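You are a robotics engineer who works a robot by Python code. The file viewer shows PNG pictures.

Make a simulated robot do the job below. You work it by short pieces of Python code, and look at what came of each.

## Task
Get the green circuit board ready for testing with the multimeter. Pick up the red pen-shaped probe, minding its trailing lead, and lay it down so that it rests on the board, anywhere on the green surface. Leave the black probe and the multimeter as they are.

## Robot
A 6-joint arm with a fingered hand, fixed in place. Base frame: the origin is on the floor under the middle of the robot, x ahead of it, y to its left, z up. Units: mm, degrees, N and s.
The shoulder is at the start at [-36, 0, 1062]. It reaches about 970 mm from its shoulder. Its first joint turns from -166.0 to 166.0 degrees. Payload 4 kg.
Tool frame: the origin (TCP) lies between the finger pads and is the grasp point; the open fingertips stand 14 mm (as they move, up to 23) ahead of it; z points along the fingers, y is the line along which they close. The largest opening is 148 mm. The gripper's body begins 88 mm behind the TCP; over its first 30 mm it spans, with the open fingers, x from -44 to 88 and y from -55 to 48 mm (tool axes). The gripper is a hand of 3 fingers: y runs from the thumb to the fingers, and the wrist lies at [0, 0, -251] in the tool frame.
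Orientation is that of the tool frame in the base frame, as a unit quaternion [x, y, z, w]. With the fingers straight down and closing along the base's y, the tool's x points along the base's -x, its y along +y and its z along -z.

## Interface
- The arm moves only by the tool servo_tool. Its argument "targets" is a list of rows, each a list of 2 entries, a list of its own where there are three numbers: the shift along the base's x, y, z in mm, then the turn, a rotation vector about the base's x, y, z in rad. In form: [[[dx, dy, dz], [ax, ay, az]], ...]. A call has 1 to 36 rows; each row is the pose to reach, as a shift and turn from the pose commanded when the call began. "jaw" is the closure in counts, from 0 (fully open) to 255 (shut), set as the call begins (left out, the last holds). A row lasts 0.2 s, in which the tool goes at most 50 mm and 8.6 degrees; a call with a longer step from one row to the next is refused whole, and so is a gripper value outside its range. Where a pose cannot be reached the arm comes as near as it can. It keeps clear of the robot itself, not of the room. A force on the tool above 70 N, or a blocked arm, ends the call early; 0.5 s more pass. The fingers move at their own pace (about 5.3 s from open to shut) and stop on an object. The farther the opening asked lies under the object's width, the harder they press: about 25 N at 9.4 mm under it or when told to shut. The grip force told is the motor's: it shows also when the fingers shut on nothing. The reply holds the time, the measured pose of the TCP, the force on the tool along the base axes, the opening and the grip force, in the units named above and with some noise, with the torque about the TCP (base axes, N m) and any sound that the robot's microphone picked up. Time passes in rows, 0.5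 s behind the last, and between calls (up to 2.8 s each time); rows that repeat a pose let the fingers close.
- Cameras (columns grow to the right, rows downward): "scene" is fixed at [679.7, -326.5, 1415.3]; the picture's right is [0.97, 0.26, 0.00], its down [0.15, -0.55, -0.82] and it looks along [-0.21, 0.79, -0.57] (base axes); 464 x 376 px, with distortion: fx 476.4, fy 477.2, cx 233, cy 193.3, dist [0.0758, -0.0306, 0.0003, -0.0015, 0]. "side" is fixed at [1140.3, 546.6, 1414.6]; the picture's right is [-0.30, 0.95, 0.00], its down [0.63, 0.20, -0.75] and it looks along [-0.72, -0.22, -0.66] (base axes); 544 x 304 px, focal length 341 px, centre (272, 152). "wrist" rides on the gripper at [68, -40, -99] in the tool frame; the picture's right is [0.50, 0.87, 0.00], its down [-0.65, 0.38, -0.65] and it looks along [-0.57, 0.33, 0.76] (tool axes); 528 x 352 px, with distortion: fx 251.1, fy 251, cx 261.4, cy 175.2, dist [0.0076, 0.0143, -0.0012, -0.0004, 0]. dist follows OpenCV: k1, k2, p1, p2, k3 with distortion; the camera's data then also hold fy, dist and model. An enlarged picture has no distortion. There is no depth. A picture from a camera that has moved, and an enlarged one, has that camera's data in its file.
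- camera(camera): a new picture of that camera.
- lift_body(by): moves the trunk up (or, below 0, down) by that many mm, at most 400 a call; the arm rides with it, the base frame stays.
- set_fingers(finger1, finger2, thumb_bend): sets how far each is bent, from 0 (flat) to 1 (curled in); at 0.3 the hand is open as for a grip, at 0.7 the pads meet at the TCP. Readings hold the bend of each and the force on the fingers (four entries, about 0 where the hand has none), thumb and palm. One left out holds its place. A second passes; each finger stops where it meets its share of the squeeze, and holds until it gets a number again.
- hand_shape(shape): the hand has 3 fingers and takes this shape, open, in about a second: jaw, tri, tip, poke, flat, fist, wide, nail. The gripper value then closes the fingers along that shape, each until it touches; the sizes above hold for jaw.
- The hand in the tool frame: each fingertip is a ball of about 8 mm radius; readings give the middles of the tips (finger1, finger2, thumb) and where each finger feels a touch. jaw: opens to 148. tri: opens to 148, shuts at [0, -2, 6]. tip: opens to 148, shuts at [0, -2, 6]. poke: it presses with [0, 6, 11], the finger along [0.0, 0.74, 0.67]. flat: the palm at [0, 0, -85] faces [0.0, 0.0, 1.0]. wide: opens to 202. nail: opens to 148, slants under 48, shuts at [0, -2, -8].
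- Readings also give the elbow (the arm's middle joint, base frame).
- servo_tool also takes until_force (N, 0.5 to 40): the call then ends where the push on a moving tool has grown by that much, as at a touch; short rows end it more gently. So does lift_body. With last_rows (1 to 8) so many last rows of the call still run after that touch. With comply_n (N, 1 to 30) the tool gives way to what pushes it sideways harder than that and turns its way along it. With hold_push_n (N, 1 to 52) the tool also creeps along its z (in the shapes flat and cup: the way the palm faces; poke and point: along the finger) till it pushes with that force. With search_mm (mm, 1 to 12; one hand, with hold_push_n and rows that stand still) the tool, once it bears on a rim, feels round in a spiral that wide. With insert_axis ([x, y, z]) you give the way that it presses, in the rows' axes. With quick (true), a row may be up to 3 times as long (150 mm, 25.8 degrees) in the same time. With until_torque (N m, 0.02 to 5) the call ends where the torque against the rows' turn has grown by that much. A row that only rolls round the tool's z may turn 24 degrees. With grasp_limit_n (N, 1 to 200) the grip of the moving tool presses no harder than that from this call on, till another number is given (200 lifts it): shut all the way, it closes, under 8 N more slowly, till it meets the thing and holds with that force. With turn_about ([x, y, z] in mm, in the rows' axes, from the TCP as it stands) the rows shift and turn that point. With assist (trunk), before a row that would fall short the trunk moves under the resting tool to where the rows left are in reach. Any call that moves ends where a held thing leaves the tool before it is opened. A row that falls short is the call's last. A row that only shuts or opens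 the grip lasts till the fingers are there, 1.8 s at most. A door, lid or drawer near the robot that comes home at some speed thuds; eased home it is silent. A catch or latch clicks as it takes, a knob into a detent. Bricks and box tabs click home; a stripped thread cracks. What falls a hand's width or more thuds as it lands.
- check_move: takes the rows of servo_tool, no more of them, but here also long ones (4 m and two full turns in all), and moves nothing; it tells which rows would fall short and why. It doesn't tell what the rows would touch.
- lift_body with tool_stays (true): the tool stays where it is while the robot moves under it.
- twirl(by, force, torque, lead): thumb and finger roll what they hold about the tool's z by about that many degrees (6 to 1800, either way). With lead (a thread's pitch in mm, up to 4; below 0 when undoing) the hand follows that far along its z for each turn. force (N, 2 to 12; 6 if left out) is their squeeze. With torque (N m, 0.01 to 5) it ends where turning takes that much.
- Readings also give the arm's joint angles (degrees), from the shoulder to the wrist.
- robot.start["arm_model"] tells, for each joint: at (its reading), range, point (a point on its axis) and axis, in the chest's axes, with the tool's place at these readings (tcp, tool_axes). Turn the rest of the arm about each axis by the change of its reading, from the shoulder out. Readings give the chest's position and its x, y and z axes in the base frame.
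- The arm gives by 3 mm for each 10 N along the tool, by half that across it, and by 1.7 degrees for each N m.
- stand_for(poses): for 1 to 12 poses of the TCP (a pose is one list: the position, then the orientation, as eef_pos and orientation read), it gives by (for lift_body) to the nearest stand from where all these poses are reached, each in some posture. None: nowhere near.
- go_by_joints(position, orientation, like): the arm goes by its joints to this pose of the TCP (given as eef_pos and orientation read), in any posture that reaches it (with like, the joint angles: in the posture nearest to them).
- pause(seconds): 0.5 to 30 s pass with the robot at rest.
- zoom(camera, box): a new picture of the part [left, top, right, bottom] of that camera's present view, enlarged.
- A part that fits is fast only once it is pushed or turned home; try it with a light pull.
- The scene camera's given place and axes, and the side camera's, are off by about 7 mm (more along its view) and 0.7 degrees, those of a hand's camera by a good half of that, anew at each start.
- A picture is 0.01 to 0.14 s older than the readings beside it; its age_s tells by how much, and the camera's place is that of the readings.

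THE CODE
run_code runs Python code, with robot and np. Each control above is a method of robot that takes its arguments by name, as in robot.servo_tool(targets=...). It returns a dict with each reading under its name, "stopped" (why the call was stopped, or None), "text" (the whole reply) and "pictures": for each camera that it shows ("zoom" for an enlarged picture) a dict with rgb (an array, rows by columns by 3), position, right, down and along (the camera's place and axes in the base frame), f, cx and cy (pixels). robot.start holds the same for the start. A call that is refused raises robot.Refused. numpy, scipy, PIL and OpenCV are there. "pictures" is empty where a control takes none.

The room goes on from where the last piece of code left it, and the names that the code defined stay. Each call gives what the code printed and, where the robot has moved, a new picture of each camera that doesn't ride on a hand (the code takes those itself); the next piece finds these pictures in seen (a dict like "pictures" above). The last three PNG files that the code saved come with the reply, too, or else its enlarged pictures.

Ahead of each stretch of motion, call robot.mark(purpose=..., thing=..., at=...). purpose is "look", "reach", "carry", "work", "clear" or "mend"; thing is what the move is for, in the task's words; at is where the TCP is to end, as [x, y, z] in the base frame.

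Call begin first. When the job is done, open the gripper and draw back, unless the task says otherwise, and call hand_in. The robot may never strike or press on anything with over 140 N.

Request:
begin()

```text
The code runs in /workdir/runs/start0.
clock: 0.0
eef_pos: [168.9, 391.7, 1006.2]
orientation: [0.0, 1.0, 0.0, 0.0]
force: [-0.5, -0.1, 1.4]
ft_torque: [-0.05, -0.04, 0.0]
grip_width: 148.1
grasp_force: 0.0
shape: jaw
bend: [0.3, 0.3, 0.3]
finger forces: [0.1, 0.0, 0.0, 0.0, 0.0, 0.0]
fingertips: [[71.5, 41.2, 6.0], [-71.0, 39.6, 5.2], [0.2, -82.0, 6.0]]
joint angles: [-66.8, 10.4, 0.0, 108.3, -10.9, 57.8, -17.7]
elbow: [68.9, 95.2, 1415.0]
trunk travel left (down, up): [-214.0, 103.0]
chest position: [-64.6, 0.1, 1066.8]
chest axes: [[0.9848, 0.0004, -0.1735], [-0.0004, 1.0, 0.0], [0.1735, 0.0001, 0.9848]]
at 0 s; pictures: scene, side
```

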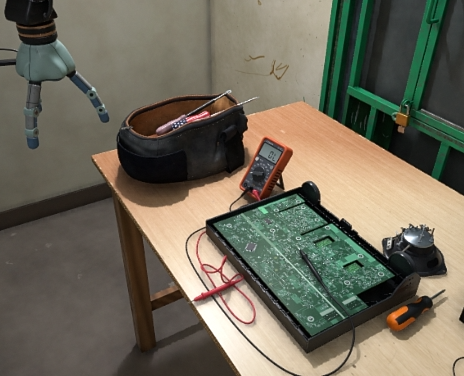

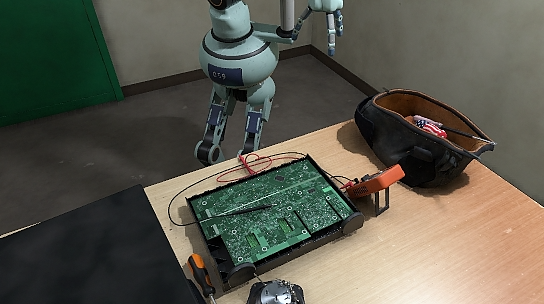

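```python
from PIL import Image
print(robot.start.keys())
print(robot.start['arm_model'])
z1=robot.zoom(camera='scene',box=[170,220,290,340])
z2=robot.zoom(camera='side',box=[200,130,320,210])
z3=robot.zoom(camera='scene',box=[170,130,450,376])
for i,z in enumerate([z1,z2,z3]):
    p=z['pictures']['zoom']; print({k:v for k,v in p.items() if k!='rgb'},p['rgb'].shape)
    Image.fromarray(p['rgb']).save(f'z{i}.png')
```

```text
dict_keys(['stopped', 'text', 'clock', 'eef_pos', 'orientation', 'force', 'ft_torque', 'grip_width', 'grasp_force', 'shape', 'bend', 'finger forces', 'fingertips', 'joint angles', 'elbow', 'trunk travel left (down, up)', 'chest position', 'chest axes', 'pictures', 'arm_model'])
{'at': [-66.77, 10.38, 0.0, 108.35, -10.87, 57.76, -17.72], 'range': [[-164.0, 164.0], [-84.0, 118.0], [0.0, 0.0], [2.0, 147.0], [-164.0, 164.0], [-115.0, 115.0], [-172.0, 172.0]], 'point': [[30.0, 0.0, -167.5], [30.0, 0.0, 0.0], [38.0, 18.6, 110.5], [71.4, 96.4, 361.4], [116.8, 202.3, 341.6], [198.1, 391.6, 228.7], [210.2, 391.6, 159.7]], 'axis': [[0.0, 0.0, -1.0], [-0.9189, 0.3944, 0.0], [0.0, 0.0, 0.0], [-0.9189, 0.3944, 0.0], [0.3458, 0.8058, -0.4807], [-0.9382, 0.304, -0.1654], [0.1736, 0.0, -0.9848]], 'slides': [False, False, False, False, False, False, False], 'tcp': [241.6, 391.7, -18.2], 'tool_axes': [[-0.9848, -0.0003, -0.1736], [-0.0003, 1.0, 0.0], [0.1736, 0.0, -0.9848]]}
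{'position': array([ 679.7, -326.5, 1415.3]), 'right': array([0.9664, 0.257 , 0.    ]), 'down': array([ 0.1469, -0.5525, -0.8205]), 'along': array([-0.2108,  0.7929, -0.5717]), 'f': 1523.5, 'cx': 241.2, 'cy': -85.1, 'age_s': 0.091} (380, 464, 3)
{'position': array([1140.3,  546.6, 1414.6]), 'right': array([-0.2984,  0.9544,  0.    ]), 'down': array([ 0.6315,  0.1974, -0.7498]), 'along': array([-0.7156, -0.2237, -0.6617]), 'f': 1297.3, 'cx': 317.6, 'cy': 83.6, 'age_s': 0.059} (304, 544, 3)
{'position': array([ 679.7, -326.5, 1415.3]), 'right': array([0.9664, 0.257 , 0.    ]), 'down': array([ 0.1469, -0.5525, -0.8205]), 'along': array([-0.2108,  0.7929, -0.5717]), 'f': 744.7, 'cx': 113.6, 'cy': 98.3, 'age_s': 0.091} (380, 464, 3)
at 0 s; pictures: z0.png, z1.png, z2.png
```

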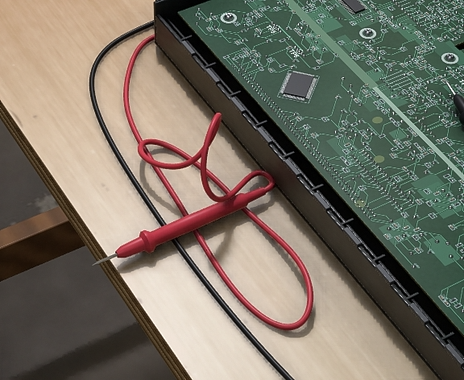

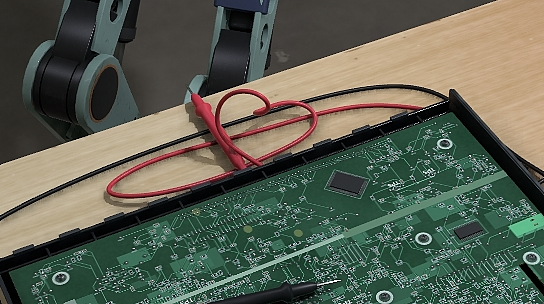

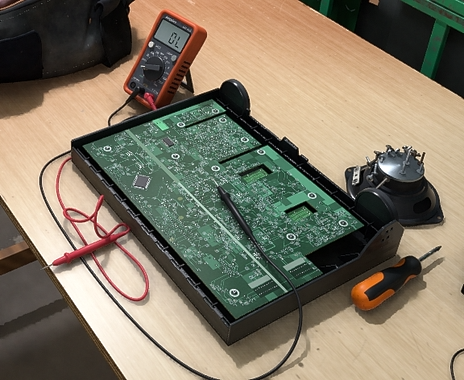

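```python
def zs(cam,box,name,sc=2):
    p=robot.zoom(camera=cam,box=box)['pictures']['zoom']
    im=Image.fromarray(p['rgb']); im=im.resize((im.width*sc,im.height*sc),Image.LANCZOS); im.save(name)
    q=dict(p); q['sc']=sc
    print(name,{k:v for k,v in p.items() if k in('f','cx','cy')},p['rgb'].shape)
    return q
A=zs('scene',[180,250,260,315],'a.png')
B=zs('side',[210,140,300,190],'b.png')
w=robot.camera(camera='wrist')['pictures']['wrist']
Image.fromarray(w['rgb']).resize((1056,704),Image.LANCZOS).save('w.png')
print({k:v for k,v in w.items() if k!='rgb'})
```

```text
a.png {'f': 2768.0, 'cx': 307.2, 'cy': -325.1} (380, 464, 3)
b.png {'f': 2063.5, 'cx': 374.8, 'cy': 73.4} (304, 544, 3)
{'position': array([ 100.3,  351.9, 1104.3]), 'right': array([-0.501 ,  0.8655, -0.0013]), 'down': array([0.6545, 0.38  , 0.6537]), 'along': array([ 0.5662,  0.3267, -0.7567]), 'f': 251.1, 'cx': 261.4, 'cy': 175.2, 'fy': 251.0, 'dist': array([ 0.0076,  0.0143, -0.0012, -0.0004,  0.    ]), 'model': 'radial', 'age_s': 0.047}
at 0 s; pictures: a.png, b.png, w.png
```

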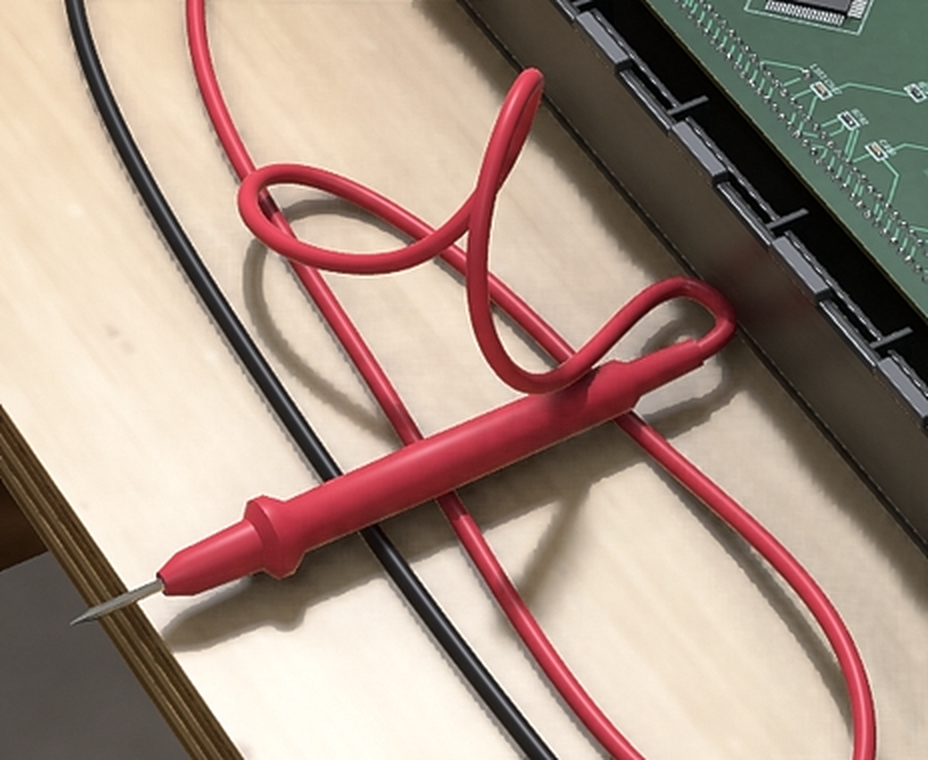

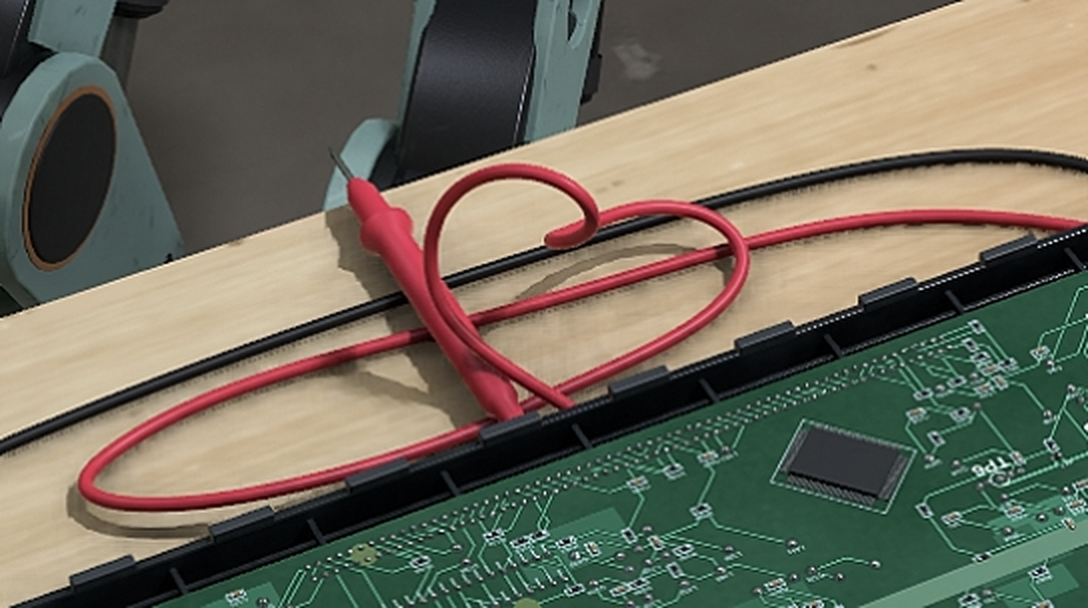

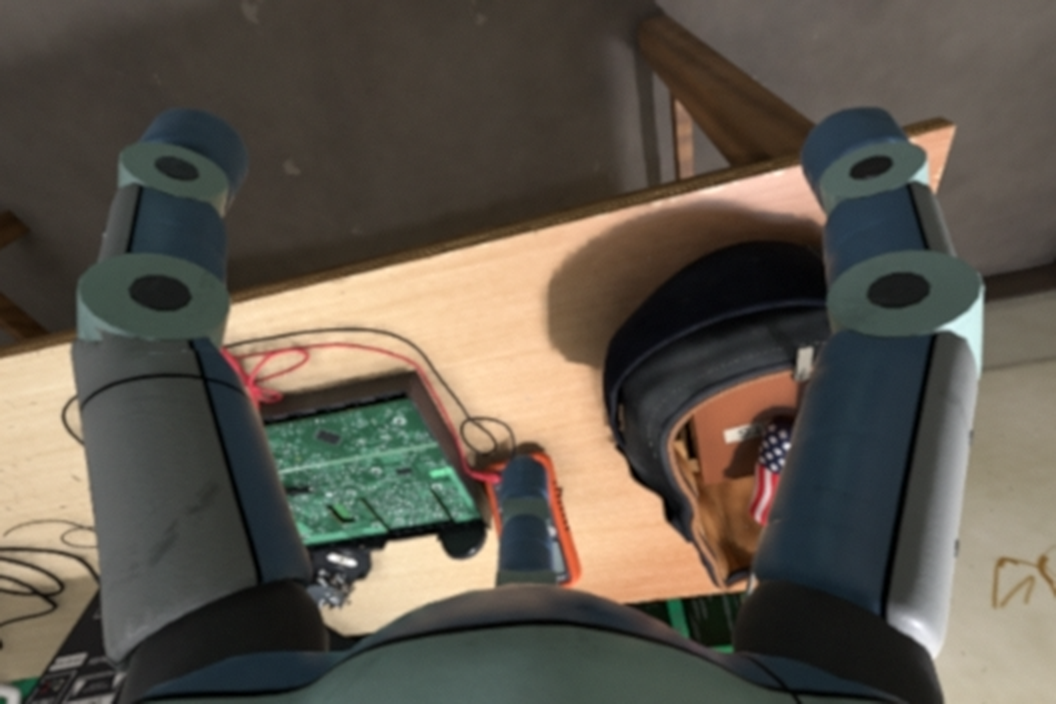

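```python
import cv2
def ray(p,u,v):
    sc=p.get('sc',1); u=(u+.5)/sc-.5; v=(v+.5)/sc-.5
    if 'dist' in p:
        K=np.array([[p['f'],0,p['cx']],[0,p['fy'],p['cy']],[0,0,1]])
        x,y=cv2.undistortPoints(np.array([[[u,v]]],float),K,np.array(p['dist']))[0,0]
    else:
        x=(u-p['cx'])/p['f']; y=(v-p['cy'])/p['f']
    d=np.array(p['right'])*x+np.array(p['down'])*y+np.array(p['along'])
    return np.array(p['position'],float),d/np.linalg.norm(d)
def tri(*obs):
    M=np.zeros((3,3));b=np.zeros(3);rs=[ray(*o) for o in obs]
    for o,d in rs:
        P=np.eye(3)-np.outer(d,d);M+=P;b+=P@o
    x=np.linalg.solve(M,b)
    return x.round(1),[round(float(np.linalg.norm(np.cross(x-o,d))),1) for o,d in rs]
def onz(p,u,v,z):
    o,d=ray(p,u,v);return (o+d*(z-o[2])/d[2]).round(1)
def proj(p,X):
    d=np.array(X,float)-p['position'];c=np.array([d@p['right'],d@p['down'],d@p['along']])
    if 'dist' in p:
        K=np.array([[p['f'],0,p['cx']],[0,p['fy'],p['cy']],[0,0,1]])
        uv=cv2.projectPoints(c[None],np.zeros(3),np.zeros(3),K,np.array(p['dist']))[0][0,0]
    else: uv=np.array([p['cx']+p['f']*c[0]/c[2],p['cy']+p['f']*c[1]/c[2]])
    return (uv+.5)*p.get('sc',1)-.5
print('tip',tri((A,71,624),(B,329,147)))
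print('nose',tri((A,163,584),(B,353,181)))
print('collar',tri((A,273,536),(B,386,229)))
print('body end',tri((A,625,383),(B,500,402)))
C=zs('scene',[200,190,320,290],'c.png')
D=zs('side',[250,140,390,240],'d.png')
E=zs('side',[170,150,330,290],'e.png')
```

```text
tip (array([448.2, 226.2, 753.4]), [5.6, 5.6])
nose (array([459.6, 237. , 754.7]), [5.3, 5.3])
collar (array([473.4, 250.8, 754.9]), [5.4, 5.4])
body end (array([519.5, 296.8, 755.3]), [6.0, 6.0])
c.png {'f': 1820.6, 'cx': 129.0, 'cy': 12.4} (380, 464, 3)
d.png {'f': 1037.8, 'cx': 126.1, 'cy': 36.5} (304, 544, 3)
e.png {'f': 741.3, 'cx': 319.8, 'cy': 4.3} (304, 544, 3)
at 0 s; pictures: c.png, d.png, e.png
```

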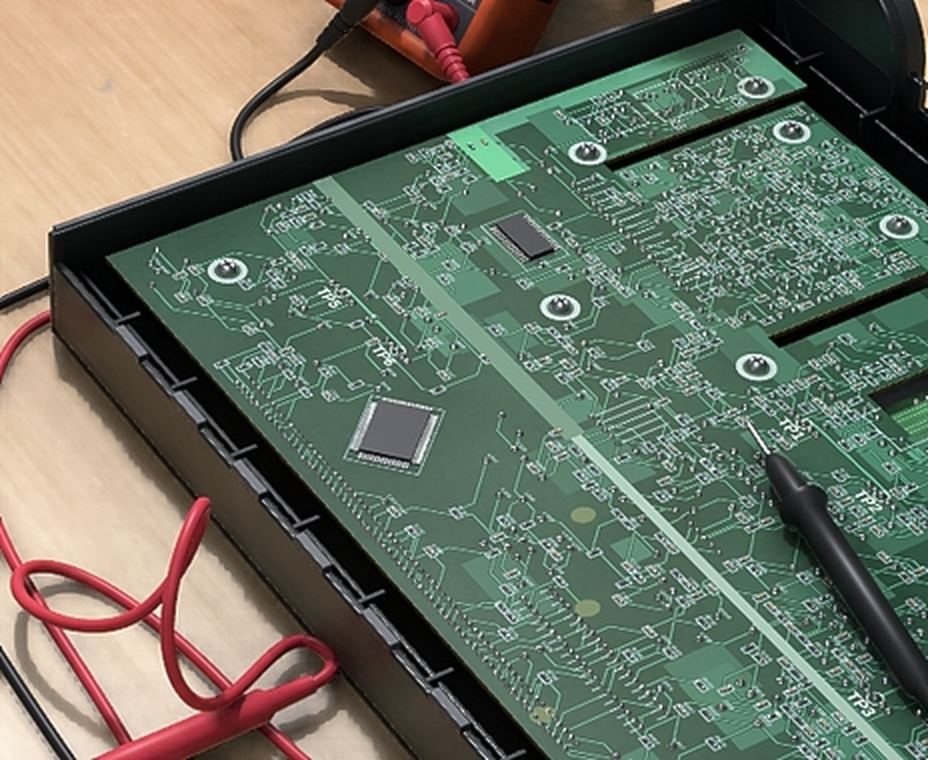

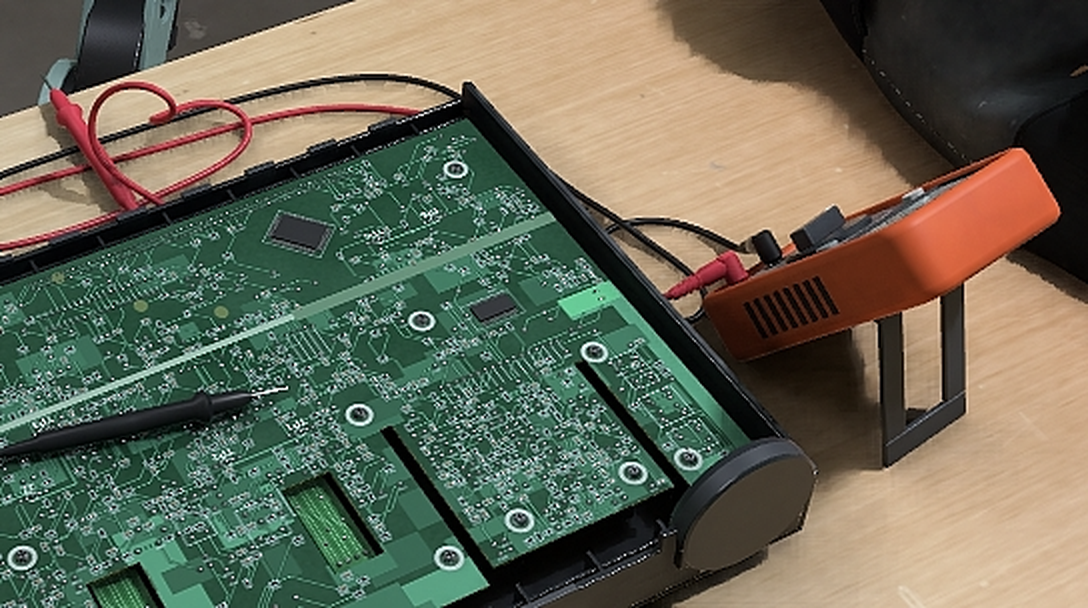

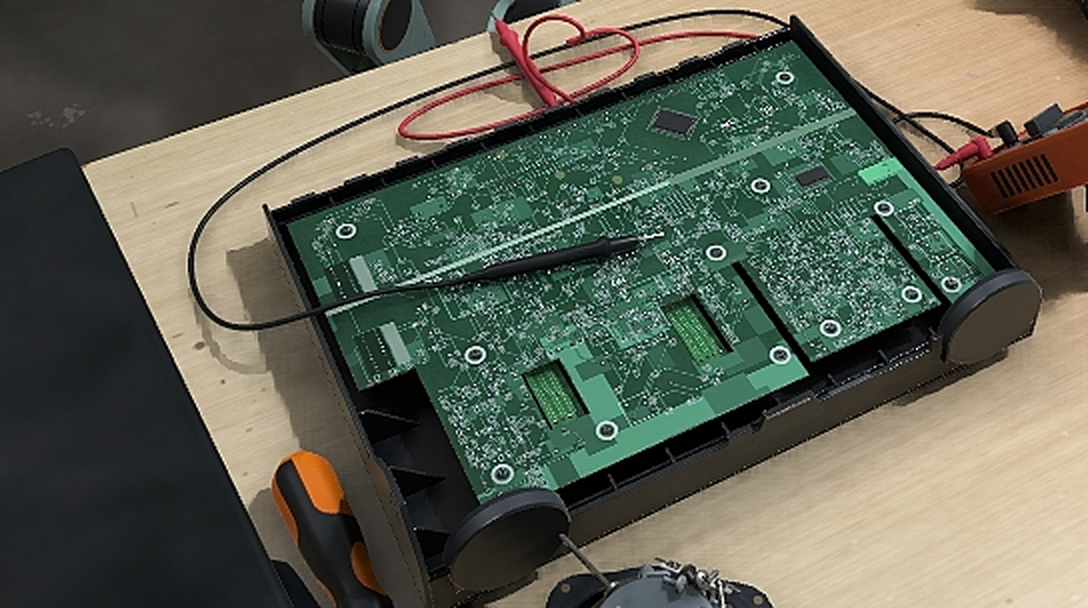

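```python
pairs={'screw1':((228,270),(455,169)),'screw2':((560,306),(421,320)),'screw3':((587,152),(594,351)),'screw4':((756,366),(359,413)),
'screw5':((791,131),(632,472)),'screw6':((756,87),(688,458)),'screw7':((899,226),(518,520)),'chip':((395,431),(300,232)),'chip2':((525,236),(493,307)),
'blacktip':((746,422),(289,389)),'dot1':((583,515),(221,312)),'dot2':((587,608),(141,307)),'corner':((106,258),(466,118)),'walltop':((51,230),(467,84)),'bcollar':((803,505),(205,407))}
P={}
for k,(a,b) in pairs.items():
    P[k]=tri((C,*a),(D,*b));print(k,P[k])
W0=dict(w);W0['sc']=2
print('chip in wrist',proj(W0,P['chip'][0]),'seen 328,437')
print('chip2 in wrist',proj(W0,P['chip2'][0]),'seen 404,470')
print(tri((C,395,431),(D,300,232),(W0,328,437)))
# lead arch
print('arch top',tri((A,533,76),(B,545,175)),tri((A,533,76),(B,570,185)),tri((A,533,76),(B,590,205)),tri((A,533,76),(B,520,170)))
for a in [(478,240),(485,330),(535,385),(600,345),(680,288)]:
    best=[]
    for b in [(520,170),(480,177),(450,198),(435,230),(432,270),(445,305),(475,345),(520,378),(565,403)]:
        x,e=tri((A,*a),(B,*b));best.append((b,x.tolist(),e[0]))
    print(a);[print('   ',q) for q in best]
```

```text
screw1 (array([472.3, 436.4, 774.1]), [7.1, 7.1])
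screw2 (array([565.2, 443.9, 775.1]), [7.1, 7.1])
screw3 (array([559.5, 515.1, 774.7]), [7.6, 7.6])
screw4 (array([621. , 432.4, 775.6]), [6.8, 6.8])
screw5 (array([615.7, 540.3, 774.9]), [7.8, 7.8])
screw6 (array([602.4, 559.9, 774.6]), [7.7, 7.7])
screw7 (array([651.6, 503.2, 775.3]), [7.5, 7.5])
chip (array([532.7, 381.9, 775.4]), [6.5, 6.5])
chip2 (array([549.8, 470.7, 775.9]), [7.2, 7.2])
blacktip (array([622.1, 403.6, 780.6]), [6.4, 6.4])
dot1 (array([586.5, 363.6, 774.9]), [6.3, 6.3])
dot2 (array([593.7, 331. , 774.6]), [6.2, 6.2])
corner (array([437.6, 433.3, 773.6]), [7.1, 7.1])
walltop (array([423.1, 430.2, 782.2]), [7.8, 7.8])
bcollar (array([641.1, 375. , 781.2]), [6.4, 6.4])
chip in wrist [333.21587173 430.09225806] seen 328,437
chip2 in wrist [410.18109503 466.40799866] seen 404,470
(array([535.4, 380.4, 779.6]), [7.2, 6.9, 2.9])
arch top (array([502.6, 303.6, 812.2]), [6.3, 6.3]) (array([500.8, 308.3, 808.3]), [5.6, 5.6]) (array([499.9, 312.9, 803.4]), [6.2, 6.2]) (array([504.5, 299.2, 815.4]), [7.4, 7.4])
(478, 240)
    ((520, 170), [493.1, 289.6, 794.4], 0.4)
    ((480, 177), [496.9, 283.5, 797.5], 2.8)
    ((450, 198), [500.3, 280.0, 797.4], 6.7)
    ((435, 230), [502.9, 279.5, 794.2], 10.6)
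    ((432, 270), [504.8, 281.6, 788.7], 14.5)
    ((445, 305), [505.2, 285.9, 782.2], 16.9)
    ((475, 345), [504.1, 293.3, 773.0], 18.7)
    ((520, 378), [501.4, 303.0, 763.1], 19.0)
    ((565, 403), [498.3, 312.2, 754.2], 18.5)
(485, 330)
    ((520, 170), [491.7, 285.0, 785.5], 6.5)
    ((480, 177), [495.5, 278.9, 788.5], 3.2)
    ((450, 198), [498.9, 275.4, 788.4], 0.7)
    ((435, 230), [501.5, 275.0, 785.1], 4.7)
    ((432, 270), [503.3, 277.0, 779.3], 8.6)
    ((445, 305), [503.6, 281.4, 772.5], 11.0)
    ((475, 345), [502.5, 288.9, 763.1], 12.8)
    ((520, 378), [499.7, 298.5, 752.9], 12.9)
    ((565, 403), [496.5, 307.7, 743.8], 12.3)
(535, 385)
    ((520, 170), [497.1, 283.0, 783.3], 12.3)
    ((480, 177), [500.7, 277.0, 786.3], 9.0)
    ((450, 198), [504.0, 273.5, 786.0], 5.1)
    ((435, 230), [506.5, 273.1, 782.6], 1.1)
    ((432, 270), [508.3, 275.2, 776.6], 2.7)
    ((445, 305), [508.6, 279.6, 769.8], 5.1)
    ((475, 345), [507.5, 287.0, 760.3], 6.8)
    ((520, 378), [504.8, 296.6, 750.1], 6.9)
    ((565, 403), [501.7, 305.8, 741.0], 6.2)
(600, 345)
    ((520, 170), [506.6, 286.5, 791.9], 12.8)
    ((480, 177), [510.1, 280.5, 794.7], 9.5)
    ((450, 198), [513.4, 277.1, 794.4], 5.6)
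    ((435, 230), [515.8, 276.7, 791.0], 1.8)
    ((432, 270), [517.6, 278.8, 785.2], 2.0)
    ((445, 305), [518.0, 283.1, 778.5], 4.4)
    ((475, 345), [517.0, 290.5, 769.3], 6.0)
    ((520, 378), [514.5, 300.0, 759.3], 6.1)
    ((565, 403), [511.6, 309.1, 750.5], 5.4)
(680, 288)
    ((520, 170), [518.4, 291.1, 803.0], 12.9)
    ((480, 177), [521.7, 285.2, 805.7], 9.6)
    ((450, 198), [524.9, 281.8, 805.4], 5.8)
    ((435, 230), [527.3, 281.5, 802.1], 2.0)
    ((432, 270), [529.2, 283.5, 796.5], 1.7)
    ((445, 305), [529.6, 287.8, 790.0], 4.0)
    ((475, 345), [528.8, 295.1, 781.0], 5.6)
    ((520, 378), [526.5, 304.5, 771.5], 5.7)
    ((565, 403), [523.9, 313.5, 763.0], 5.0)
at 0 s; pictures: none, as the robot has not moved
```

```python
from scipy.spatial.transform import Rotation as Rot
F=zs('scene',[0,50,130,160],'a.png')
G=zs('side',[280,0,390,62],'b.png')
def tips(r):
    R=Rot.from_quat(r['orientation']);return np.array(r['eef_pos'])+R.apply(np.array(r['fingertips']))
T0=tips(robot.start);print(T0)
for t in T0: print(proj(F,t).round(1),proj(G,t).round(1))
S=robot.start['pictures']['scene']
print('bag',onz(S,120,160,760),onz(S,150,182,750),onz(S,240,170,750),onz(S,125,130,850))
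H=zs('wrist',[100,150,290,280],'c.png')
```

```text
a.png {'f': 1662.6, 'cx': 808.9, 'cy': 494.2} (380, 464, 3)
b.png {'f': 1673.9, 'cx': -36.9, 'cy': 745.3} (304, 544, 3)
[[  97.4  432.9 1000.2]
 [ 239.9  431.3 1001. ]
 [ 168.7  309.7 1000.2]]
[348.  420.3] [575.4 305.8]
[795.4 476.6] [489.4 493.5]
[325.3 652.4] [135.7 346.4]
bag [108.1 654.6 760. ] [219.4 590.5 750. ] [424.7 704.2 750. ] [133.3 658.9 850. ]
c.png {'f': 683.9, 'cx': 443.4, 'cy': 68.6} (354, 528, 3)
at 0 s; pictures: a.png, b.png, c.png
```

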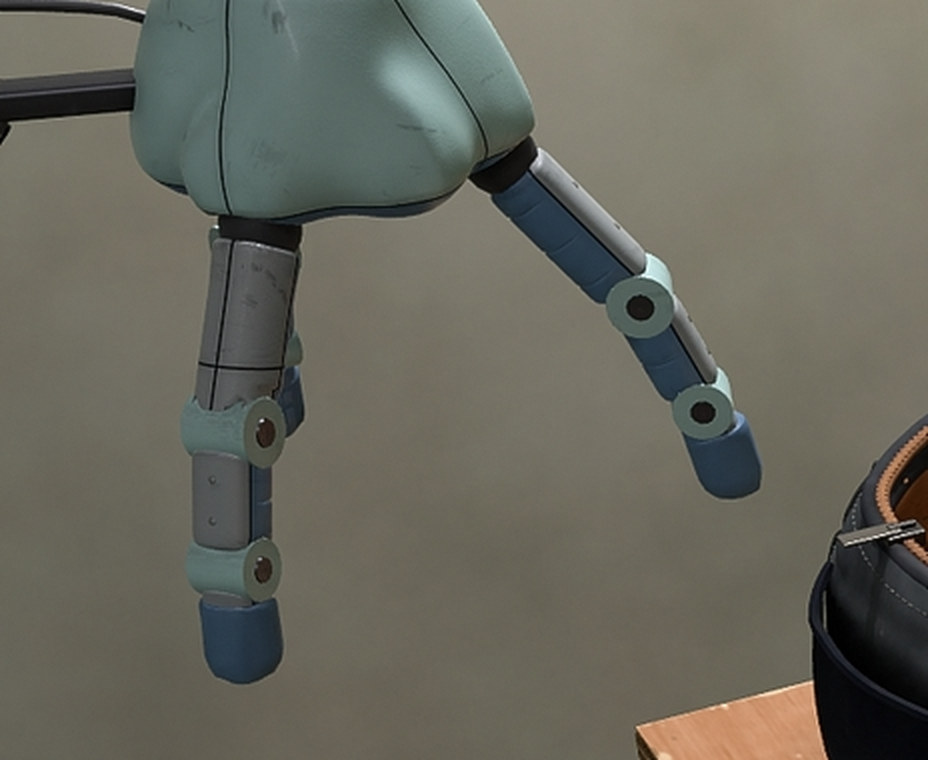

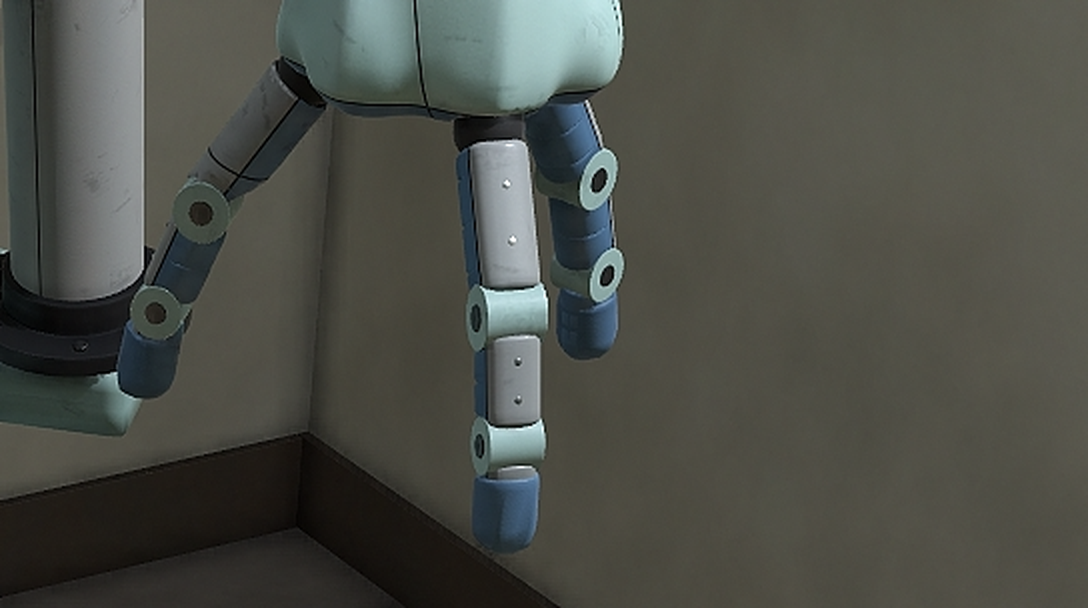

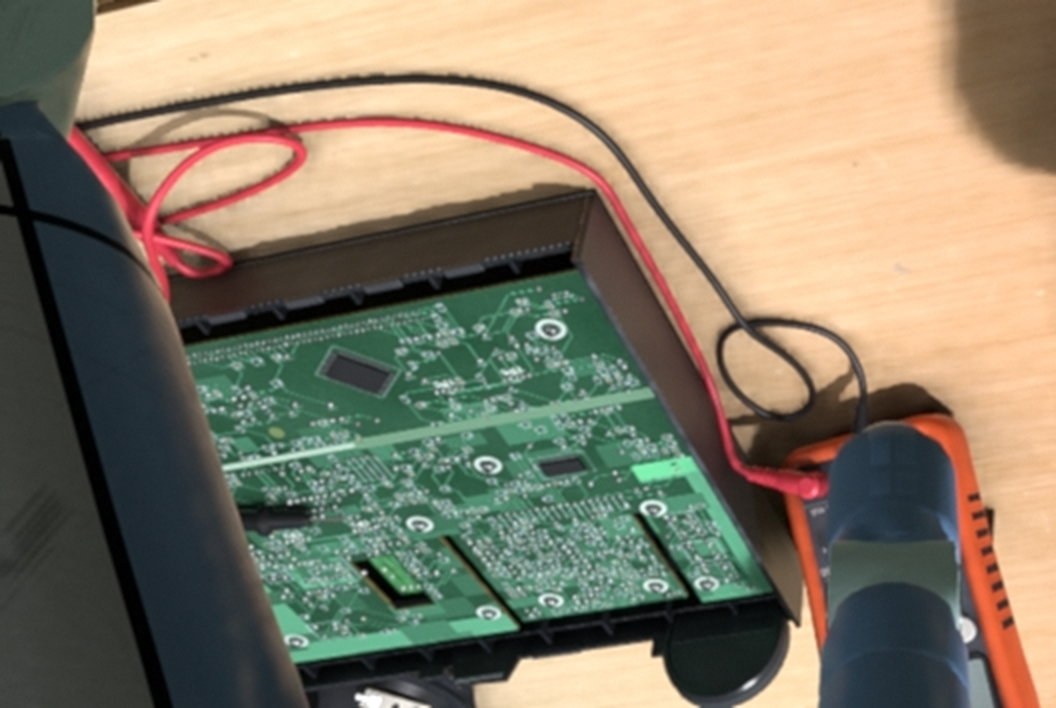

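```python
from scipy.optimize import least_squares
for p in (A,C,F): p['cam']='scene'
for p in (B,D,E,G): p['cam']='side'
for p in (W0,H): p['cam']='wrist'
for t in T0: print(proj(W0,t).round(1),proj(H,t).round(1))
obs={k:[(C,*a),(D,*b)] for k,(a,b) in pairs.items() if k not in('corner',)}
for k,uv in {'screw1':(550,329),'screw2':(487,465),'screw3':(653,508),'screw4':(419,524),'screw5':(656,586),'screw6':(706,583),'screw7':(550,601),'chip':(357,373),'chip2':(562,465),'dot1':(277,433)}.items(): obs[k].append((H,*uv))
obs['tip']=[(A,71,624),(B,329,147)];obs['nose']=[(A,163,584),(B,353,181)];obs['collar']=[(A,273,536),(B,386,229)]
known=[(T0[2],F,243,648),(T0[1],F,729,467),(T0[2],G,147,371),(T0[1],G,505,522),(T0[0],G,587,333)]
cams=['scene','side','wrist']
CAL={c:np.zeros(6) for c in cams}
def cor(p,cal=None):
    c=(cal or CAL)[p['cam']];M=np.array([p['right'],p['down'],p['along']]).T
    M2=M@Rot.from_rotvec(c[3:]).as_matrix();q=dict(p)
    q['position']=np.array(p['position'])+M@c[:3];q['right'],q['down'],q['along']=M2.T;return q
def ba():
    keys=list(obs);X0=np.array([tri(*obs[k])[0] for k in keys])
    def res(x):
        cal={c:x[6*i:6*i+6] for i,c in enumerate(cams)};X=x[18:].reshape(-1,3);r=[]
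        for c in cams:
            s=.55 if c=='wrist' else 1
            r+=list(cal[c]/(s*np.array([5,5,8,.009,.009,.009])))
        for k,Xk in zip(keys,X):
            for p,u,v in obs[k]:
                o,d=ray(cor(p,cal),u,v);r+=list(np.cross(Xk-o,d)/.5)
        for Xk,p,u,v in known:
            o,d=ray(cor(p,cal),u,v);r+=list(np.cross(Xk-o,d)/1.0)
        return np.array(r)
    s=least_squares(res,np.r_[np.zeros(18),X0.ravel()],x_scale=np.r_[np.tile([1,1,1,.002,.002,.002],3),np.ones(X0.size)])
    for i,c in enumerate(cams): CAL[c]=s.x[6*i:6*i+6];print(c,CAL[c][:3].round(1),np.degrees(CAL[c][3:]).round(2))
    print('cost',s.cost)
    return dict(zip(keys,s.x[18:].reshape(-1,3).round(1)))
X=ba()
for k,v in X.items():print(k,v)
def tr(*o): return tri(*[(cor(p),u,v) for p,u,v in o])
print('body end',tr((A,625,383),(B,500,402)))
```

```text
[874.4 158.7] [1833.9 -379.5]
[520.3 498.9] [879.2 541.1]
[177.2 158.1] [ -44.5 -380.8]
scene [ 4.1 -3.8 12.4] [-0.31  0.62  0.2 ]
side [-1.1 -1.   2.1] [ 0.35 -0.03 -0.38]
wrist [ 0.4  2.9 -7.6] [-0.27 -0.05  0.22]
cost 12.529091111155239
screw1 [484.3 432.9 785.7]
screw2 [574.7 440.4 785.6]
screw3 [569.6 510.2 785.4]
screw4 [629.1 429.4 785.5]
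screw5 [624.6 535.2 785.2]
screw6 [611.7 554.  785.1]
screw7 [659.5 498.8 785.3]
chip [542.7 379.5 786.3]
chip2 [559.6 466.7 786.2]
blacktip [630.  401.  790.4]
dot1 [595.2 362.  785.3]
dot2 [601.8 329.7 784.7]
walltop [436.5 426.8 794.2]
bcollar [648.4 372.9 790.6]
tip [459.8 226.8 765.8]
nose [471.  237.3 766.9]
collar [484.4 250.9 766.9]
body end (array([529.5, 296. , 766.7]), [0.0, 0.0])
at 0 s; pictures: none, as the robot has not moved
```

```python
col=X['collar'];es=np.array([1,1,0])/2**.5;et=np.array([-1,1,0])/2**.5
def st(x): d=np.array(x)-col;return np.array([d@es,d@et,x[2]]).round(1)
Ac,Bc=cor(A),cor(B)
zl=760.6
for n,pts in {'black':[(200,297),(290,410),(325,465),(385,548),(440,620),(540,755)],'red1':[(310,280),(370,365),(408,432),(458,515),(510,600),(620,750)],'red2':[(480,280),(560,350),(640,432),(720,505)]}.items():
    print(n,[st(onz(Ac,*p,zl))[:2].tolist() for p in pts])
from scipy.interpolate import splprep,splev
def curve(pts,n=300):
    tck,_=splprep(np.array(pts,float).T,s=0,k=2);return np.array(splev(np.linspace(0,1,n),tck)).T
def match(a,cb):
    r=[(tri((Ac,*a),(Bc,*b)),b) for b in cb];e=np.array([q[0][1][0] for q in r]);i=int(np.mean(np.where(e==e.min())[0][:3]));return st(r[i][0][0]).tolist(),e[i],r[i][1].round()
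cb1=curve([(565,403),(520,378),(475,345),(445,305),(432,270),(435,230),(450,198),(480,177),(520,170),(570,185)])
for a in [(680,288),(640,308),(600,345),(570,372),(535,385),(500,362),(485,330),(478,240),(495,150),(520,90)]: print(a,match(a,cb1))
cb2=curve([(555,240),(600,220),(660,207),(710,215),(738,245),(738,285),(700,322),(620,365),(560,393)])
for a in [(470,215),(430,248),(370,264),(300,254),(255,220),(250,190),(290,173),(350,192),(420,232)]: print(a,match(a,cb2))

def Rdown(yaw): return Rot.from_euler('z',yaw,degrees=True)*Rot.from_quat([0,1,0,0])
p0=np.array(robot.start['eef_pos'])
g=col+22.5*es-4.2*et
print(g)
print(robot.check_move(targets=[[list(np.r_[g[:2],860]-p0),[0,0,np.radians(-135)]],[list(np.r_[g[:2],774]-p0),[0,0,np.radians(-135)]],[list(np.r_[560,430,860]-p0),[0,0,np.radians(-135)]],[list(np.r_[560,430,798]-p0),[0,0,np.radians(-135)]]])['text'])
```

```text
black [[16.7, 57.3], [17.5, 27.4], [16.7, 14.0], [16.5, -6.2], [16.6, -23.4], [16.5, -54.2]]
red1 [[34.1, 51.5], [33.4, 29.6], [31.5, 13.5], [29.6, -6.0], [27.9, -25.4], [27.4, -59.4]]
red2 [[58.2, 37.3], [61.5, 16.8], [63.4, -5.3], [66.3, -25.1]]
(680, 288) ([71.5, -3.7, 787.2], np.float64(0.0), array([496., 362.]))
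(640, 308) ([71.9, 9.1, 771.5], np.float64(0.0), array([552., 396.]))
(600, 345) ([63.9, 8.1, 768.1], np.float64(0.0), array([533., 386.]))
(570, 372) ([57.8, 7.3, 766.0], np.float64(0.0), array([518., 377.]))
(535, 385) ([45.6, -2.8, 778.1], np.float64(0.0), array([453., 318.]))
(500, 362) ([38.5, -4.2, 788.2], np.float64(0.0), array([432., 268.]))
(485, 330) ([36.8, -2.8, 794.8], np.float64(0.1), array([433., 240.]))
(478, 240) ([38.7, 2.6, 808.5], np.float64(0.0), array([456., 191.]))
(495, 150) ([46.3, 10.4, 817.4], np.float64(0.0), array([501., 171.]))
(520, 90) ([54.9, 17.5, 820.2], np.float64(0.0), array([547., 175.]))
(470, 215) ([59.1, 55.2, 772.7], np.float64(11.2), array([740., 253.]))
(430, 248) ([55.4, 49.5, 759.1], np.float64(0.1), array([682., 333.]))
(370, 264) ([40.8, 55.9, 769.8], np.float64(11.1), array([707., 213.]))
(300, 254) ([40.9, 68.4, 748.8], np.float64(0.0), array([727., 302.]))
(255, 220) ([31.0, 68.2, 764.9], np.float64(2.8), array([713., 217.]))
(250, 190) ([31.7, 68.2, 768.7], np.float64(0.4), array([709., 215.]))
(290, 173) ([37.8, 66.3, 772.1], np.float64(1.3), array([716., 218.]))
(350, 192) ([49.6, 66.3, 760.7], np.float64(0.0), array([736., 290.]))
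(420, 232) ([48.0, 52.1, 777.0], np.float64(11.3), array([707., 213.]))
[503.27975106 263.8400541  766.9       ]
would fall short: row 1, 2, 3, 4 (row 1: the arm would meet the robot's body; short by 369.0 mm and 129.0 degrees; the last pose is in reach with the trunk moved by 100.0 mm; with assist the robot looks for a place from which the rows are in reach)
fingertips at the last pose, as now bent (base frame): [[639.0, 451.0, 793.0], [539.0, 351.0, 793.0], [502.0, 488.0, 793.0]]
at 0 s; pictures: scene, side
```

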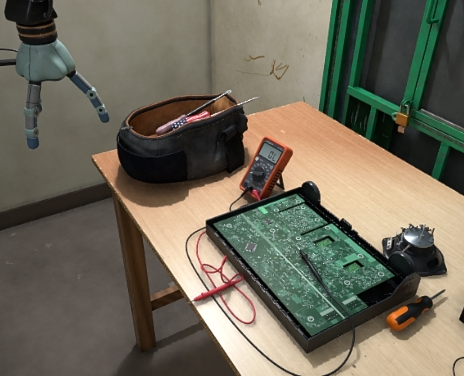

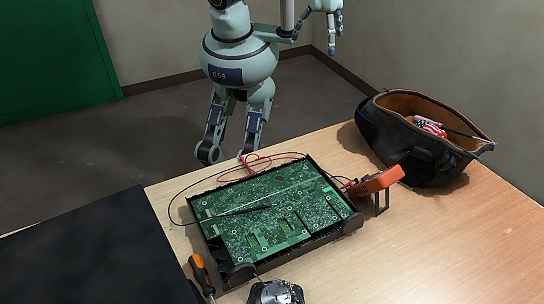

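```python
def chk(rows):
    return robot.check_move(targets=[[[float(a) for a in np.array(p)-p0],[0,0,float(np.radians(y))]] for p,y in rows])['text'].split('\n')[0]
for yaw in (0,-15,45,-75,-135):
    print(yaw,chk([(np.r_[g[:2],860],yaw),(np.r_[g[:2],774],yaw),(np.r_[g[:2],860],yaw),([560,430,860],yaw),([560,430,798],yaw)]))
print(chk([([300,350,1000],-20),(np.r_[g[:2],860],-135),(np.r_[g[:2],774],-135)]))
print(chk([([300,390,1006],0),(np.r_[g[:2],1000],-135),(np.r_[g[:2],774],-135)]))
for yaw in (45,-135):
    print(robot.stand_for(poses=[[float(a) for a in np.r_[p,Rdown(yaw).as_quat()]] for p in (np.r_[g[:2],860],np.r_[g[:2],774],[560,430,860],[560,430,798])])['text'])
```

```text
0 would fall short: row 1, 2, 3, 4, 5 (row 1: the arm would meet the robot's body; short by 369.0 mm and 0.0 degrees; the last pose is in reach with the trunk moved by 100.0 mm; with assist the robot looks for a place from which the rows are in reach)
-15 would fall short: row 1, 2, 3, 4, 5 (row 1: the arm would meet the robot's body; short by 369.0 mm and 14.0 degrees; the last pose is in reach with the trunk moved by 100.0 mm; with assist the robot looks for a place from which the rows are in reach)
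45 would fall short: row 1, 2, 3, 4, 5 (row 1: the arm would meet the robot's body; short by 369.0 mm and 43.0 degrees; the last pose is in reach with the trunk moved by 100.0 mm; with assist the robot looks for a place from which the rows are in reach)
-75 would fall short: row 1, 2, 3, 4, 5 (row 1: the arm would meet the robot's body; short by 369.0 mm and 72.0 degrees; the last pose is in reach with the trunk moved by 100.0 mm; with assist the robot looks for a place from which the rows are in reach)
-135 would fall short: row 1, 2, 3, 4, 5 (row 1: the arm would meet the robot's body; short by 369.0 mm and 129.0 degrees; the last pose is in reach with the trunk moved by 100.0 mm; with assist the robot looks for a place from which the rows are in reach)
would fall short: row 1, 2, 3 (row 1: the arm would meet the robot's body; short by 112.0 mm and 16.0 degrees; another posture of the arm reaches the last pose; with assist the robot looks for a place from which the rows are in reach)
would fall short: row 1, 2, 3 (row 1: the arm would meet the robot's body; short by 119.0 mm and 0.0 degrees; another posture of the arm reaches the last pose; with assist the robot looks for a place from which the rows are in reach)
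by: None
by: None
at 0 s; pictures: scene, side
```

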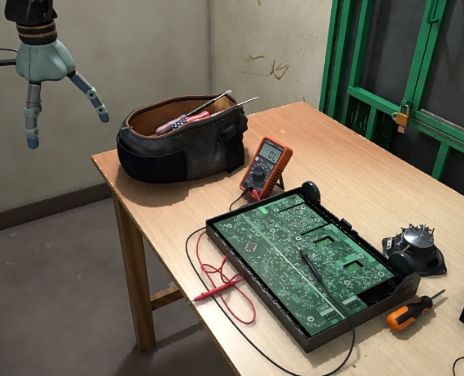

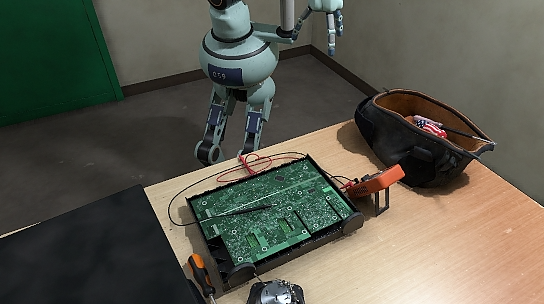

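```python
J=zs('side',[150,0,400,170],'a.png')
for d in ([40,0,0],[-40,0,0],[0,40,0],[0,-40,0],[0,0,40],[0,0,-40],[0,150,0],[0,0,-150],[0,0,150],[100,100,0],[100,0,-100],[100,0,100]):
    print(d,chk([(p0+d,0)]))
for yaw in (0,45,-135):
  for p in (np.r_[g[:2],860],np.r_[g[:2],774],[560,430,860],[560,430,798]):
    print(yaw,np.round(p),robot.stand_for(poses=[[float(a) for a in np.r_[p,Rdown(yaw).as_quat()]]])['text'],'|',chk([(p,yaw)]))
```

```text
a.png {'f': 610.5, 'cx': 266.6, 'cy': 271.8} (304, 544, 3)
[40, 0, 0] would fall short: row 1 (row 1: the arm would meet the robot's body; short by 27.0 mm and 0.0 degrees; the last pose is in reach with the trunk moved by -50.0 mm; with assist the robot looks for a place from which the rows are in reach)
[-40, 0, 0] every row is in reach
[0, 40, 0] would fall short: row 1 (row 1: the arm would meet the robot's body; short by 34.0 mm and 0.0 degrees; the last pose is in reach with the trunk moved by 100.0 mm; with assist the robot looks for a place from which the rows are in reach)
[0, -40, 0] every row is in reach
[0, 0, 40] every row is in reach
[0, 0, -40] would fall short: row 1 (row 1: the arm would meet the robot's body; short by 29.0 mm and 0.0 degrees; the last pose is in reach with the trunk moved by -50.0 mm; with assist the robot looks for a place from which the rows are in reach)
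[0, 150, 0] would fall short: row 1 (row 1: the arm would meet the robot's body; short by 144.0 mm and 0.0 degrees; another posture of the arm reaches the last pose; with assist the robot looks for a place from which the rows are in reach)
[0, 0, -150] would fall short: row 1 (row 1: the arm would meet the robot's body; short by 139.0 mm and 0.0 degrees; another posture of the arm reaches the last pose; with assist the robot looks for a place from which the rows are in reach)
[0, 0, 150] would fall short: row 1 (row 1: the arm would meet the robot's body; short by 108.0 mm and 0.0 degrees; no clear posture reaches the last pose from here; it does with the tool turned by [-30.0, 0.0, 0.0] degrees about the base axes; with assist the robot looks for a place from which the rows are in reach)
[100, 100, 0] would fall short: row 1 (row 1: the arm would meet the robot's body; short by 135.0 mm and 0.0 degrees; another posture of the arm reaches the last pose; with assist the robot looks for a place from which the rows are in reach)
[100, 0, -100] would fall short: row 1 (row 1: the arm would meet the robot's body; short by 132.0 mm and 0.0 degrees; another posture of the arm reaches the last pose; with assist the robot looks for a place from which the rows are in reach)
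[100, 0, 100] would fall short: row 1 (row 1: the arm would meet the robot's body; short by 57.0 mm and 0.0 degrees; another posture of the arm reaches the last pose; with assist the robot looks for a place from which the rows are in reach)
0 [503. 264. 860.] by: 100.0 | would fall short: row 1 (row 1: the arm would meet the robot's body; short by 369.0 mm and 0.0 degrees; another posture of the arm reaches the last pose; with assist the robot looks for a place from which the rows are in reach)
0 [503. 264. 774.] by: 100.0 | would fall short: row 1 (row 1: the arm would meet the robot's body; short by 412.0 mm and 0.0 degrees; another posture of the arm reaches the last pose; with assist the robot looks for a place from which the rows are in reach)
0 [560 430 860] by: None | would fall short: row 1 (row 1: the arm would meet the robot's body; short by 410.0 mm and 0.0 degrees; the last pose is in reach with the trunk moved by 100.0 mm; with assist the robot looks for a place from which the rows are in reach)
0 [560 430 798] by: None | would fall short: row 1 (row 1: the arm would meet the robot's body; short by 437.0 mm and 0.0 degrees; the last pose is in reach with the trunk moved by 100.0 mm; with assist the robot looks for a place from which the rows are in reach)
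45 [503. 264. 860.] by: 100.0 | would fall short: row 1 (row 1: the arm would meet the robot's body; short by 369.0 mm and 43.0 degrees; another posture of the arm reaches the last pose; with assist the robot looks for a place from which the rows are in reach)
45 [503. 264. 774.] by: 100.0 | would fall short: row 1 (row 1: the arm would meet the robot's body; short by 412.0 mm and 43.0 degrees; another posture of the arm reaches the last pose; with assist the robot looks for a place from which the rows are in reach)
45 [560 430 860] by: None | would fall short: row 1 (row 1: the arm would meet the robot's body; short by 410.0 mm and 44.0 degrees; the last pose is in reach with the trunk moved by 100.0 mm; with assist the robot looks for a place from which the rows are in reach)
45 [560 430 798] by: None | would fall short: row 1 (row 1: the arm would meet the robot's body; short by 437.0 mm and 44.0 degrees; the last pose is in reach with the trunk moved by 100.0 mm; with assist the robot looks for a place from which the rows are in reach)
-135 [503. 264. 860.] by: 100.0 | would fall short: row 1 (row 1: the arm would meet the robot's body; short by 369.0 mm and 129.0 degrees; another posture of the arm reaches the last pose; with assist the robot looks for a place from which the rows are in reach)
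-135 [503. 264. 774.] by: 100.0 | would fall short: row 1 (row 1: the arm would meet the robot's body; short by 411.0 mm and 131.0 degrees; another posture of the arm reaches the last pose; with assist the robot looks for a place from which the rows are in reach)
-135 [560 430 860] by: None | would fall short: row 1 (row 1: the arm would meet the robot's body; short by 410.0 mm and 133.0 degrees; the last pose is in reach with the trunk moved by 100.0 mm; with assist the robot looks for a place from which the rows are in reach)
-135 [560 430 798] by: None | would fall short: row 1 (row 1: the arm would meet the robot's body; short by 437.0 mm and 133.0 degrees; the last pose is in reach with the trunk moved by 100.0 mm; with assist the robot looks for a place from which the rows are in reach)
at 0 s; pictures: scene, side, a.png
```

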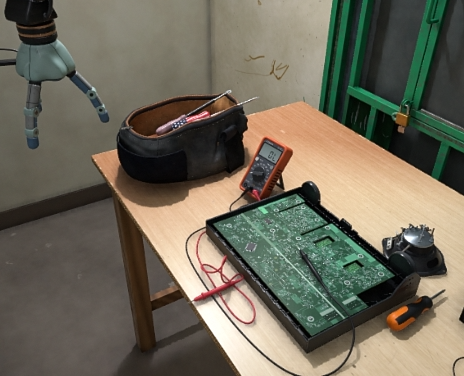

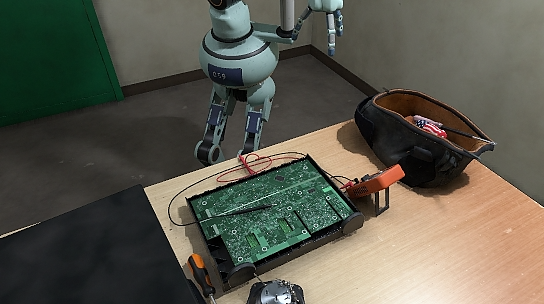

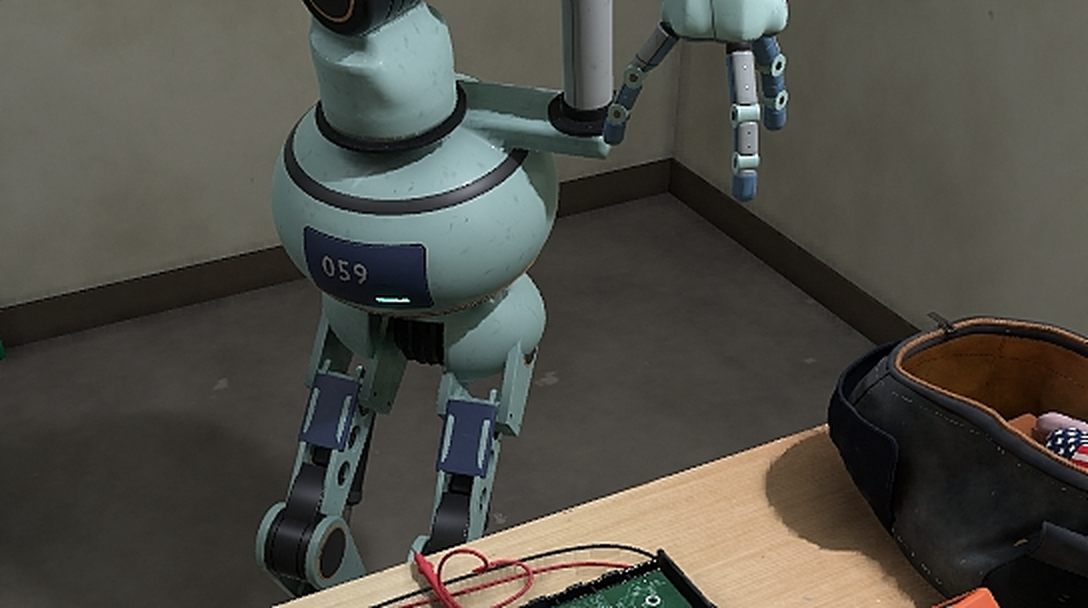

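```python
am=robot.start['arm_model']
def fk(q,r=robot.start):
    Rm=np.eye(3);t=np.zeros(3);pts=[]
    for i in range(7):
        a=np.array(am['axis'][i]);c=np.array(am['point'][i]);pts.append(Rm@c+t)
        Ri=Rot.from_rotvec(a/np.linalg.norm(a)*np.radians(q[i]-am['at'][i])).as_matrix()
        t=Rm@(c-Ri@c)+t;Rm=Rm@Ri
    Cx=np.array(r['chest axes']).T;cp=np.array(r['chest position'])
    return Cx@(Rm@np.array(am['tcp'])+t)+cp,Cx@Rm@np.array(am['tool_axes']).T,np.array([Cx@p+cp for p in pts])
def ik(p,Rt,q0=None,r=robot.start):
    q0=np.array(am['at'] if q0 is None else q0,float);idx=[0,1,3,4,5,6]
    def f(x):
        q=q0.copy();q[idx]=x;a,b,_=fk(q,r);return np.r_[a-p,200*(Rot.from_matrix(b)*Rt.inv()).as_rotvec()]
    s=least_squares(f,q0[idx]);q=q0.copy();q[idx]=s.x;return q.round(1),fk(q,r)[2].round()
print(fk(am['at']))
for p in (np.r_[g[:2],860],np.r_[g[:2],774],[560,430,860],[560,430,798]):
    q,pts=ik(np.array(p),Rdown(-135));print(p,q,pts[3],pts[4])
for via in ([330,230,1006],[380,130,1006],[400,0,1006]):
    print(via,chk([(via,-45),(np.r_[g[:2],860],-135),(np.r_[g[:2],774],-135),(np.r_[g[:2],840],-135),([560,430,840],-135),([560,430,798],-135)]))
```

```text
code10:6: RuntimeWarning: invalid value encountered in divide
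  Ri=Rot.from_rotvec(a/np.linalg.norm(a)*np.radians(q[i]-am['at'][i])).as_matrix()
(array([nan, nan, nan]), array([[nan, nan, nan],
       [nan, nan, nan],
       [nan, nan, nan]]), array([[-6.4117250e+01,  9.5250000e-02,  8.9664100e+02],
       [-3.5056000e+01,  1.1200000e-01,  1.0615950e+03],
       [-8.0132900e+00,  1.8726250e+01,  1.1690274e+03],
       [           nan,            nan,            nan],
       [           nan,            nan,            nan],
       [           nan,            nan,            nan],
       [           nan,            nan,            nan]]))
numpy/linalg/_linalg.py:2431: RuntimeWarning: invalid value encountered in det
  r = _umath_linalg.det(a, signature=signature)
Traceback (most recent call last):
  File "code10", line 17, in <module>
    q,pts=ik(np.array(p),Rdown(-135));print(p,q,pts[3],pts[4])
          ~~^^^^^^^^^^^^^^^^^^^^^^^^^
  File "code10", line 14, in ik
    s=least_squares(f,q0[idx]);q=q0.copy();q[idx]=s.x;return q.round(1),fk(q,r)[2].round()
  File "code10", line 13, in f
    q=q0.copy();q[idx]=x;a,b,_=fk(q,r);return np.r_[a-p,200*(Rot.from_matrix(b)*Rt.inv()).as_rotvec()]
                                                             ~~~~~~~~~~~~~~~^^^
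numpy.linalg.LinAlgError: SVD did not converge
at 0 s; pictures: none, as the robot has not moved
```

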